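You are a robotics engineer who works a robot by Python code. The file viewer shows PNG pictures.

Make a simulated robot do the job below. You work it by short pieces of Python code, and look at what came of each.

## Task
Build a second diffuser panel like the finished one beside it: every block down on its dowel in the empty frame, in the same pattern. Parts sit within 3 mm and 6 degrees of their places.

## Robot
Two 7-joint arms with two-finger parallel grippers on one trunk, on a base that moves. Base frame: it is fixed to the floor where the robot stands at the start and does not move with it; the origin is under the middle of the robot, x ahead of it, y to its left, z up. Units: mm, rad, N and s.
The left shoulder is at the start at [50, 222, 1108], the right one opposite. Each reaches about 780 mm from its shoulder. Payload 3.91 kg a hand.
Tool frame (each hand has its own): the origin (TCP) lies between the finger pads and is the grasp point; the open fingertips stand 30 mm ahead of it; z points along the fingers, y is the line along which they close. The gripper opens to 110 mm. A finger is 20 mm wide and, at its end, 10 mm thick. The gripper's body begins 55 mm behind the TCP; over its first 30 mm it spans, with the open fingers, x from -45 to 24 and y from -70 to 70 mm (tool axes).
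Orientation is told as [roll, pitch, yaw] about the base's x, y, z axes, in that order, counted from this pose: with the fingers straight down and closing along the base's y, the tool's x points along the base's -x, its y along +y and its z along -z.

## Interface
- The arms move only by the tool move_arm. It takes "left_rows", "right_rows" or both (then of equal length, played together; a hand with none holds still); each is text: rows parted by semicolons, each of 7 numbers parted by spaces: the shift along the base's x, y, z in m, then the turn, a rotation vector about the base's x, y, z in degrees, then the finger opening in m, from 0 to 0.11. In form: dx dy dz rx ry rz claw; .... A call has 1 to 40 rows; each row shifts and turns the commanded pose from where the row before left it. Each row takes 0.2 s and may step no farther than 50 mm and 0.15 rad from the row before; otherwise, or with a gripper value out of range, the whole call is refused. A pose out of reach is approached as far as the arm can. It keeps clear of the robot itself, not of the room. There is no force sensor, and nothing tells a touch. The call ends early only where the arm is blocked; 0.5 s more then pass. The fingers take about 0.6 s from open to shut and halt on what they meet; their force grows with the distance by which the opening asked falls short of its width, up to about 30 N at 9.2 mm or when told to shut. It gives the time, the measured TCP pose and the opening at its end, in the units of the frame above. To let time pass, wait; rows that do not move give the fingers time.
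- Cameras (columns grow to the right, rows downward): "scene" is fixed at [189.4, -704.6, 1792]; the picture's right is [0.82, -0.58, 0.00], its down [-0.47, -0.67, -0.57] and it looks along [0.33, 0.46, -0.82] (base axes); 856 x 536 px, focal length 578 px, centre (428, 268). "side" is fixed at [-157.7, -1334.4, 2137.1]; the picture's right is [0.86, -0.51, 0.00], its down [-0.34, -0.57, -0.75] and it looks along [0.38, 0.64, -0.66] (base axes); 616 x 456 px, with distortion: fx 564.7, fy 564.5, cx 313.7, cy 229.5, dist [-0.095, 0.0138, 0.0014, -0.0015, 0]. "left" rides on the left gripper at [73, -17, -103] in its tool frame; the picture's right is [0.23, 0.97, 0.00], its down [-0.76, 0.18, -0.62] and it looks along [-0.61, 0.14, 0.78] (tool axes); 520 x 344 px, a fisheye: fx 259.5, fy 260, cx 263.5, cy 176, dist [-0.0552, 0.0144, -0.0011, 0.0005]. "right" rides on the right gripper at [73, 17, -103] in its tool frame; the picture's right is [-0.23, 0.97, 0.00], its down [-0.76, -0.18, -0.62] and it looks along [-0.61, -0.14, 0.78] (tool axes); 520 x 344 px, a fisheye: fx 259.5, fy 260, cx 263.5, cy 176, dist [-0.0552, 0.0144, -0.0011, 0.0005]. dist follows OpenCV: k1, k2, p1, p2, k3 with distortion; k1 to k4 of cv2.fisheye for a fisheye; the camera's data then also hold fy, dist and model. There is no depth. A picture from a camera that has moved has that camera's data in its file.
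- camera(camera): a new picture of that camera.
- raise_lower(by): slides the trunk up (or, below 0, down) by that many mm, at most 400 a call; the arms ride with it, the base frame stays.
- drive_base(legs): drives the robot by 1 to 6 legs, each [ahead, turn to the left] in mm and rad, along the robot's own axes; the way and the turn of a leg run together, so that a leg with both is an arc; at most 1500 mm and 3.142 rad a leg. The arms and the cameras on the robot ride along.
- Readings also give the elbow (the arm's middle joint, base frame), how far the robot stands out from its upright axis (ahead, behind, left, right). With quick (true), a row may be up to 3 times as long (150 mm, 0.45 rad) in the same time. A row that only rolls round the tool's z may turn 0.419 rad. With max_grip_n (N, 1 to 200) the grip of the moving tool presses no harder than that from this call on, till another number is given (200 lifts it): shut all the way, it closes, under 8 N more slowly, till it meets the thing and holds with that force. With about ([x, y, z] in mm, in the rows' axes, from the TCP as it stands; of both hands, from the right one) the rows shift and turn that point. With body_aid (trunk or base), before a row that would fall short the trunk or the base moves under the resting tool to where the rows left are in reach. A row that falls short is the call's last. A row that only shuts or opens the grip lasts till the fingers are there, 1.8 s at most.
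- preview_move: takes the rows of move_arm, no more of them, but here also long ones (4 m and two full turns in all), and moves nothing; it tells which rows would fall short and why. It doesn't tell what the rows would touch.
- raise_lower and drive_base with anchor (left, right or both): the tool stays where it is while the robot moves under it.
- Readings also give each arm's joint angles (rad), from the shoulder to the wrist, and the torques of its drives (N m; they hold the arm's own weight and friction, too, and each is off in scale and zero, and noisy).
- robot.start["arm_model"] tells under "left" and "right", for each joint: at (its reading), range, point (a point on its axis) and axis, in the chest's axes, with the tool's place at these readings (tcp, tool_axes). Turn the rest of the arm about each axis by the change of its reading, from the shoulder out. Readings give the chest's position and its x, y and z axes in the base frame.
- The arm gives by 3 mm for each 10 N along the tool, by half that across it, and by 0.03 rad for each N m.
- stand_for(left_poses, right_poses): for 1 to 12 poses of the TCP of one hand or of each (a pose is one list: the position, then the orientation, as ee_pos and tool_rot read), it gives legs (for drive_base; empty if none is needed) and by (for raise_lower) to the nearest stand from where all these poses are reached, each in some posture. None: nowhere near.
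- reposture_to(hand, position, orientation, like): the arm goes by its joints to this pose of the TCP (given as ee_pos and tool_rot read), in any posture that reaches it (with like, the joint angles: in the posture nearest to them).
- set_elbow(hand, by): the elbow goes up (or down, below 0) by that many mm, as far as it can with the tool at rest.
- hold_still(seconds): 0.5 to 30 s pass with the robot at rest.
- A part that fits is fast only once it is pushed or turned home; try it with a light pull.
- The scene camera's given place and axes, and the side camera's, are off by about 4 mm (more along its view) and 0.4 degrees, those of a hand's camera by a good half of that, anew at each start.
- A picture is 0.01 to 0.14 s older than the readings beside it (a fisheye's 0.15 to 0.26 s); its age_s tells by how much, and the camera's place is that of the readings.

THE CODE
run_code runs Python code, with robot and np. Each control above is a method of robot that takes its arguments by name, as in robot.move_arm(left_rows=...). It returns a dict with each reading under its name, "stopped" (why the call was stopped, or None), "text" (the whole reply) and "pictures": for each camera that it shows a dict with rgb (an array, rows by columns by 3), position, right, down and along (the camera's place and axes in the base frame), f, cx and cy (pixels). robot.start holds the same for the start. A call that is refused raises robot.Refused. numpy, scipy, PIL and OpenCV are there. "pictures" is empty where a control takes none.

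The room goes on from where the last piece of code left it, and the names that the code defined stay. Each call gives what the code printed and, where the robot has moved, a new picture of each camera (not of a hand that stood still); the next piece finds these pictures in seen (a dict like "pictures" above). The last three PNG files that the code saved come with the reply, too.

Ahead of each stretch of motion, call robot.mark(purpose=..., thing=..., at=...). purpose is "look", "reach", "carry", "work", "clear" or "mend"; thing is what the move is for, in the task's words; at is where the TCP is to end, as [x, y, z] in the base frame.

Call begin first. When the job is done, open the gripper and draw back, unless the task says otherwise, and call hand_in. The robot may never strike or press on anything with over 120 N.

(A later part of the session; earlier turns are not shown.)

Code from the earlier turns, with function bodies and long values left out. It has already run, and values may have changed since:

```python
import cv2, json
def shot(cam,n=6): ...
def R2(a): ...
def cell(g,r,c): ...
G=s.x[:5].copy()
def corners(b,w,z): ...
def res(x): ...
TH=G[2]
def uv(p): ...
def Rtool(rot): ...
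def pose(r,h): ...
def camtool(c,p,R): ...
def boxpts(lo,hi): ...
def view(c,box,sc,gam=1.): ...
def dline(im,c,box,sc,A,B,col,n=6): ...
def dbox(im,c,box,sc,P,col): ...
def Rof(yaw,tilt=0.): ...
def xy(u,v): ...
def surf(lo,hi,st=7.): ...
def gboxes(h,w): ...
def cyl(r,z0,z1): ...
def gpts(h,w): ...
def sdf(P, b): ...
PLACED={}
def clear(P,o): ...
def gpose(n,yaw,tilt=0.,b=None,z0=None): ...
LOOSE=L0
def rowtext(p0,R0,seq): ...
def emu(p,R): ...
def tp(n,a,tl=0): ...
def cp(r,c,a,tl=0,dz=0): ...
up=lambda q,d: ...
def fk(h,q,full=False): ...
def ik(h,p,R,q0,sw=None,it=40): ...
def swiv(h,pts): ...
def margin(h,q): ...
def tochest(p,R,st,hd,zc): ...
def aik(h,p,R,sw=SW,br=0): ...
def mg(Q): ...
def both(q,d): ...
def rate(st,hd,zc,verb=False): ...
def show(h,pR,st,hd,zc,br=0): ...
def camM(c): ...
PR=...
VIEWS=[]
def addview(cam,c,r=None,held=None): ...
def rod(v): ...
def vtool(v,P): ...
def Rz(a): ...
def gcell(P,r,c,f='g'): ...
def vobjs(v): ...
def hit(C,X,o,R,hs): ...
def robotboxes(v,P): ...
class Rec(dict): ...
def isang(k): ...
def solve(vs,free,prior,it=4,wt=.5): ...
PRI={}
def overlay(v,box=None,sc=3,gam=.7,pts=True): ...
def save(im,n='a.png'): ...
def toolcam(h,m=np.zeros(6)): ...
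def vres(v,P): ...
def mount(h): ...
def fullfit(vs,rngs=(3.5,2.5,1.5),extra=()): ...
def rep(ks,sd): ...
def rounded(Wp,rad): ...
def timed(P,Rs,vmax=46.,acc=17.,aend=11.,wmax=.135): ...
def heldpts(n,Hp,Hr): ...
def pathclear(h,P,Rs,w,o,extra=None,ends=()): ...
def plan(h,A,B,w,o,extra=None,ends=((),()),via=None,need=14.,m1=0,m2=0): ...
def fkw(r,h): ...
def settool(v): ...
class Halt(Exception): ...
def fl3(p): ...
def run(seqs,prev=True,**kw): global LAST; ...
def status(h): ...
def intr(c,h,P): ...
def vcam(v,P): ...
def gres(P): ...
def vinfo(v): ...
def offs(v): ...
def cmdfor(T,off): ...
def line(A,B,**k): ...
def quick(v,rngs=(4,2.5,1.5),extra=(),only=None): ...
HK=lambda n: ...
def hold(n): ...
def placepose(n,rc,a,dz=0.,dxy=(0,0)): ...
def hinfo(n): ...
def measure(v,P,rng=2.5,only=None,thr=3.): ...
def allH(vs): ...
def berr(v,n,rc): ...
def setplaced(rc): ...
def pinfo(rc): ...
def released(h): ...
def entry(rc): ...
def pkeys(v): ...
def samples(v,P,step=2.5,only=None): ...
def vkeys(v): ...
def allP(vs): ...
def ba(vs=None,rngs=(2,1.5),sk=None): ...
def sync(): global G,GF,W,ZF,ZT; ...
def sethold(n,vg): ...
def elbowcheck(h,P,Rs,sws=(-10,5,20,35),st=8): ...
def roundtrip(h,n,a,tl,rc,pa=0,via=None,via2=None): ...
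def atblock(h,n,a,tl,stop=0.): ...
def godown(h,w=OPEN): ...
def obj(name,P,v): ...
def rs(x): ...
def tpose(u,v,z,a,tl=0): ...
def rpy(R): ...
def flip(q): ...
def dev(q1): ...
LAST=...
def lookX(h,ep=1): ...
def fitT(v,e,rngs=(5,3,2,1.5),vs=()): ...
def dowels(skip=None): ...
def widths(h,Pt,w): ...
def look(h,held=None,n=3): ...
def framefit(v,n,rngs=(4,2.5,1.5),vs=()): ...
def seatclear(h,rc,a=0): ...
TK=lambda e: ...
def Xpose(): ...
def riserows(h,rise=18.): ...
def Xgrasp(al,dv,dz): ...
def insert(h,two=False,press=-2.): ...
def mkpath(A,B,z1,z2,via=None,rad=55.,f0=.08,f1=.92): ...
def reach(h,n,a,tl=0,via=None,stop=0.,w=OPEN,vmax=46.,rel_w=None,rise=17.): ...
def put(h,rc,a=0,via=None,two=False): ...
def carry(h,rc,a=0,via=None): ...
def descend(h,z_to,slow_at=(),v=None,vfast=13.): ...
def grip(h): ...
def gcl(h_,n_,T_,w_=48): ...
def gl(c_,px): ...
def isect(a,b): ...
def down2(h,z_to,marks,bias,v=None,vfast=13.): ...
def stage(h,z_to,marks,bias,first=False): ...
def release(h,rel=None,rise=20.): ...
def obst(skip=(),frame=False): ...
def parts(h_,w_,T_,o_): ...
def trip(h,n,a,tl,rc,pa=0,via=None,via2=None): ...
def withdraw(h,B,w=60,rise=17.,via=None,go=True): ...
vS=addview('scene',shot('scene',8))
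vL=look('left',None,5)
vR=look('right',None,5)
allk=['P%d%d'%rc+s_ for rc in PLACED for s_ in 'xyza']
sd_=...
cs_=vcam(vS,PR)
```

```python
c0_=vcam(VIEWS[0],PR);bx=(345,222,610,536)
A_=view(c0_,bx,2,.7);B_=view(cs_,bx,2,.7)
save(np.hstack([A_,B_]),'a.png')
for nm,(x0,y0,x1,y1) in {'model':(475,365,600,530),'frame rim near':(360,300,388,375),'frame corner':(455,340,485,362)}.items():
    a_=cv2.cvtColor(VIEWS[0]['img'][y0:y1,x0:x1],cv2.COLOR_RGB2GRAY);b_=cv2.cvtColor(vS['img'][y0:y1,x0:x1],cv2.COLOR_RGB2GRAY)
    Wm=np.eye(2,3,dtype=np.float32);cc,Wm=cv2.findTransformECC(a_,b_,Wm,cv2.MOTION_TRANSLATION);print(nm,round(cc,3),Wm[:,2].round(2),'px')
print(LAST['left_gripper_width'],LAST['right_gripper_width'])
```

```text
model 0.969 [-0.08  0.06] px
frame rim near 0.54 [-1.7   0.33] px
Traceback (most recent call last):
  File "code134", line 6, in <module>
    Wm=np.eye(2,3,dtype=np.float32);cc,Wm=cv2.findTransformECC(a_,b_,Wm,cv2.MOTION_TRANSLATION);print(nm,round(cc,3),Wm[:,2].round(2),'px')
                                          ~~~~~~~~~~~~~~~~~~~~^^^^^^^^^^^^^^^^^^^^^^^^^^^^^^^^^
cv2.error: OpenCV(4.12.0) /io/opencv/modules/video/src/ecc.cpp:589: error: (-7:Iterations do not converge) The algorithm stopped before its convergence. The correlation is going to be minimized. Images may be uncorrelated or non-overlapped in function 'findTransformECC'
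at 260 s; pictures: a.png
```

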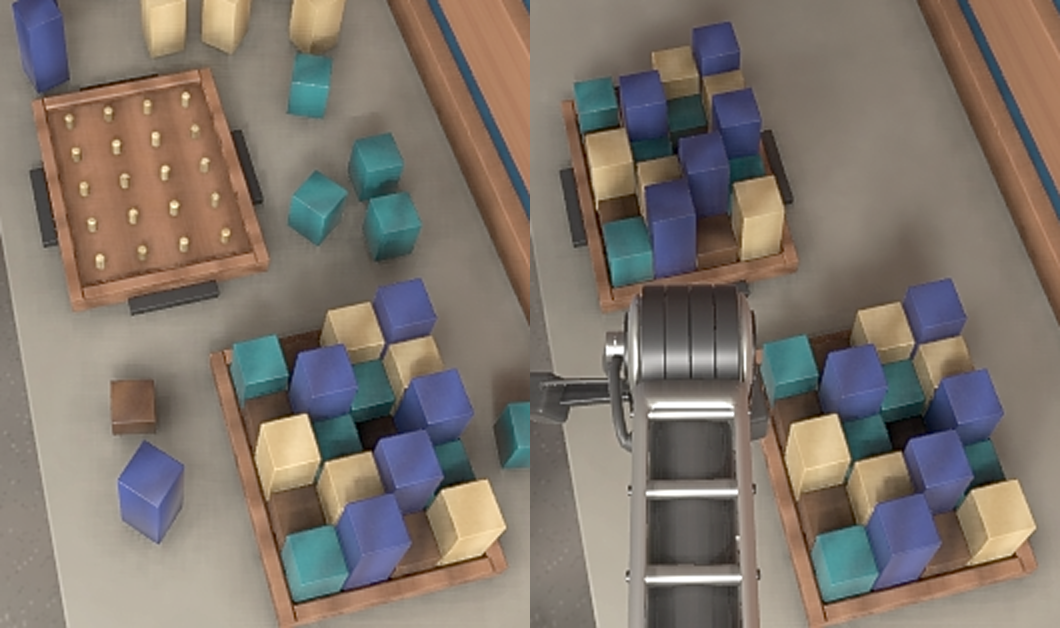

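Request:
hand_in()

```text
Handed in.
```

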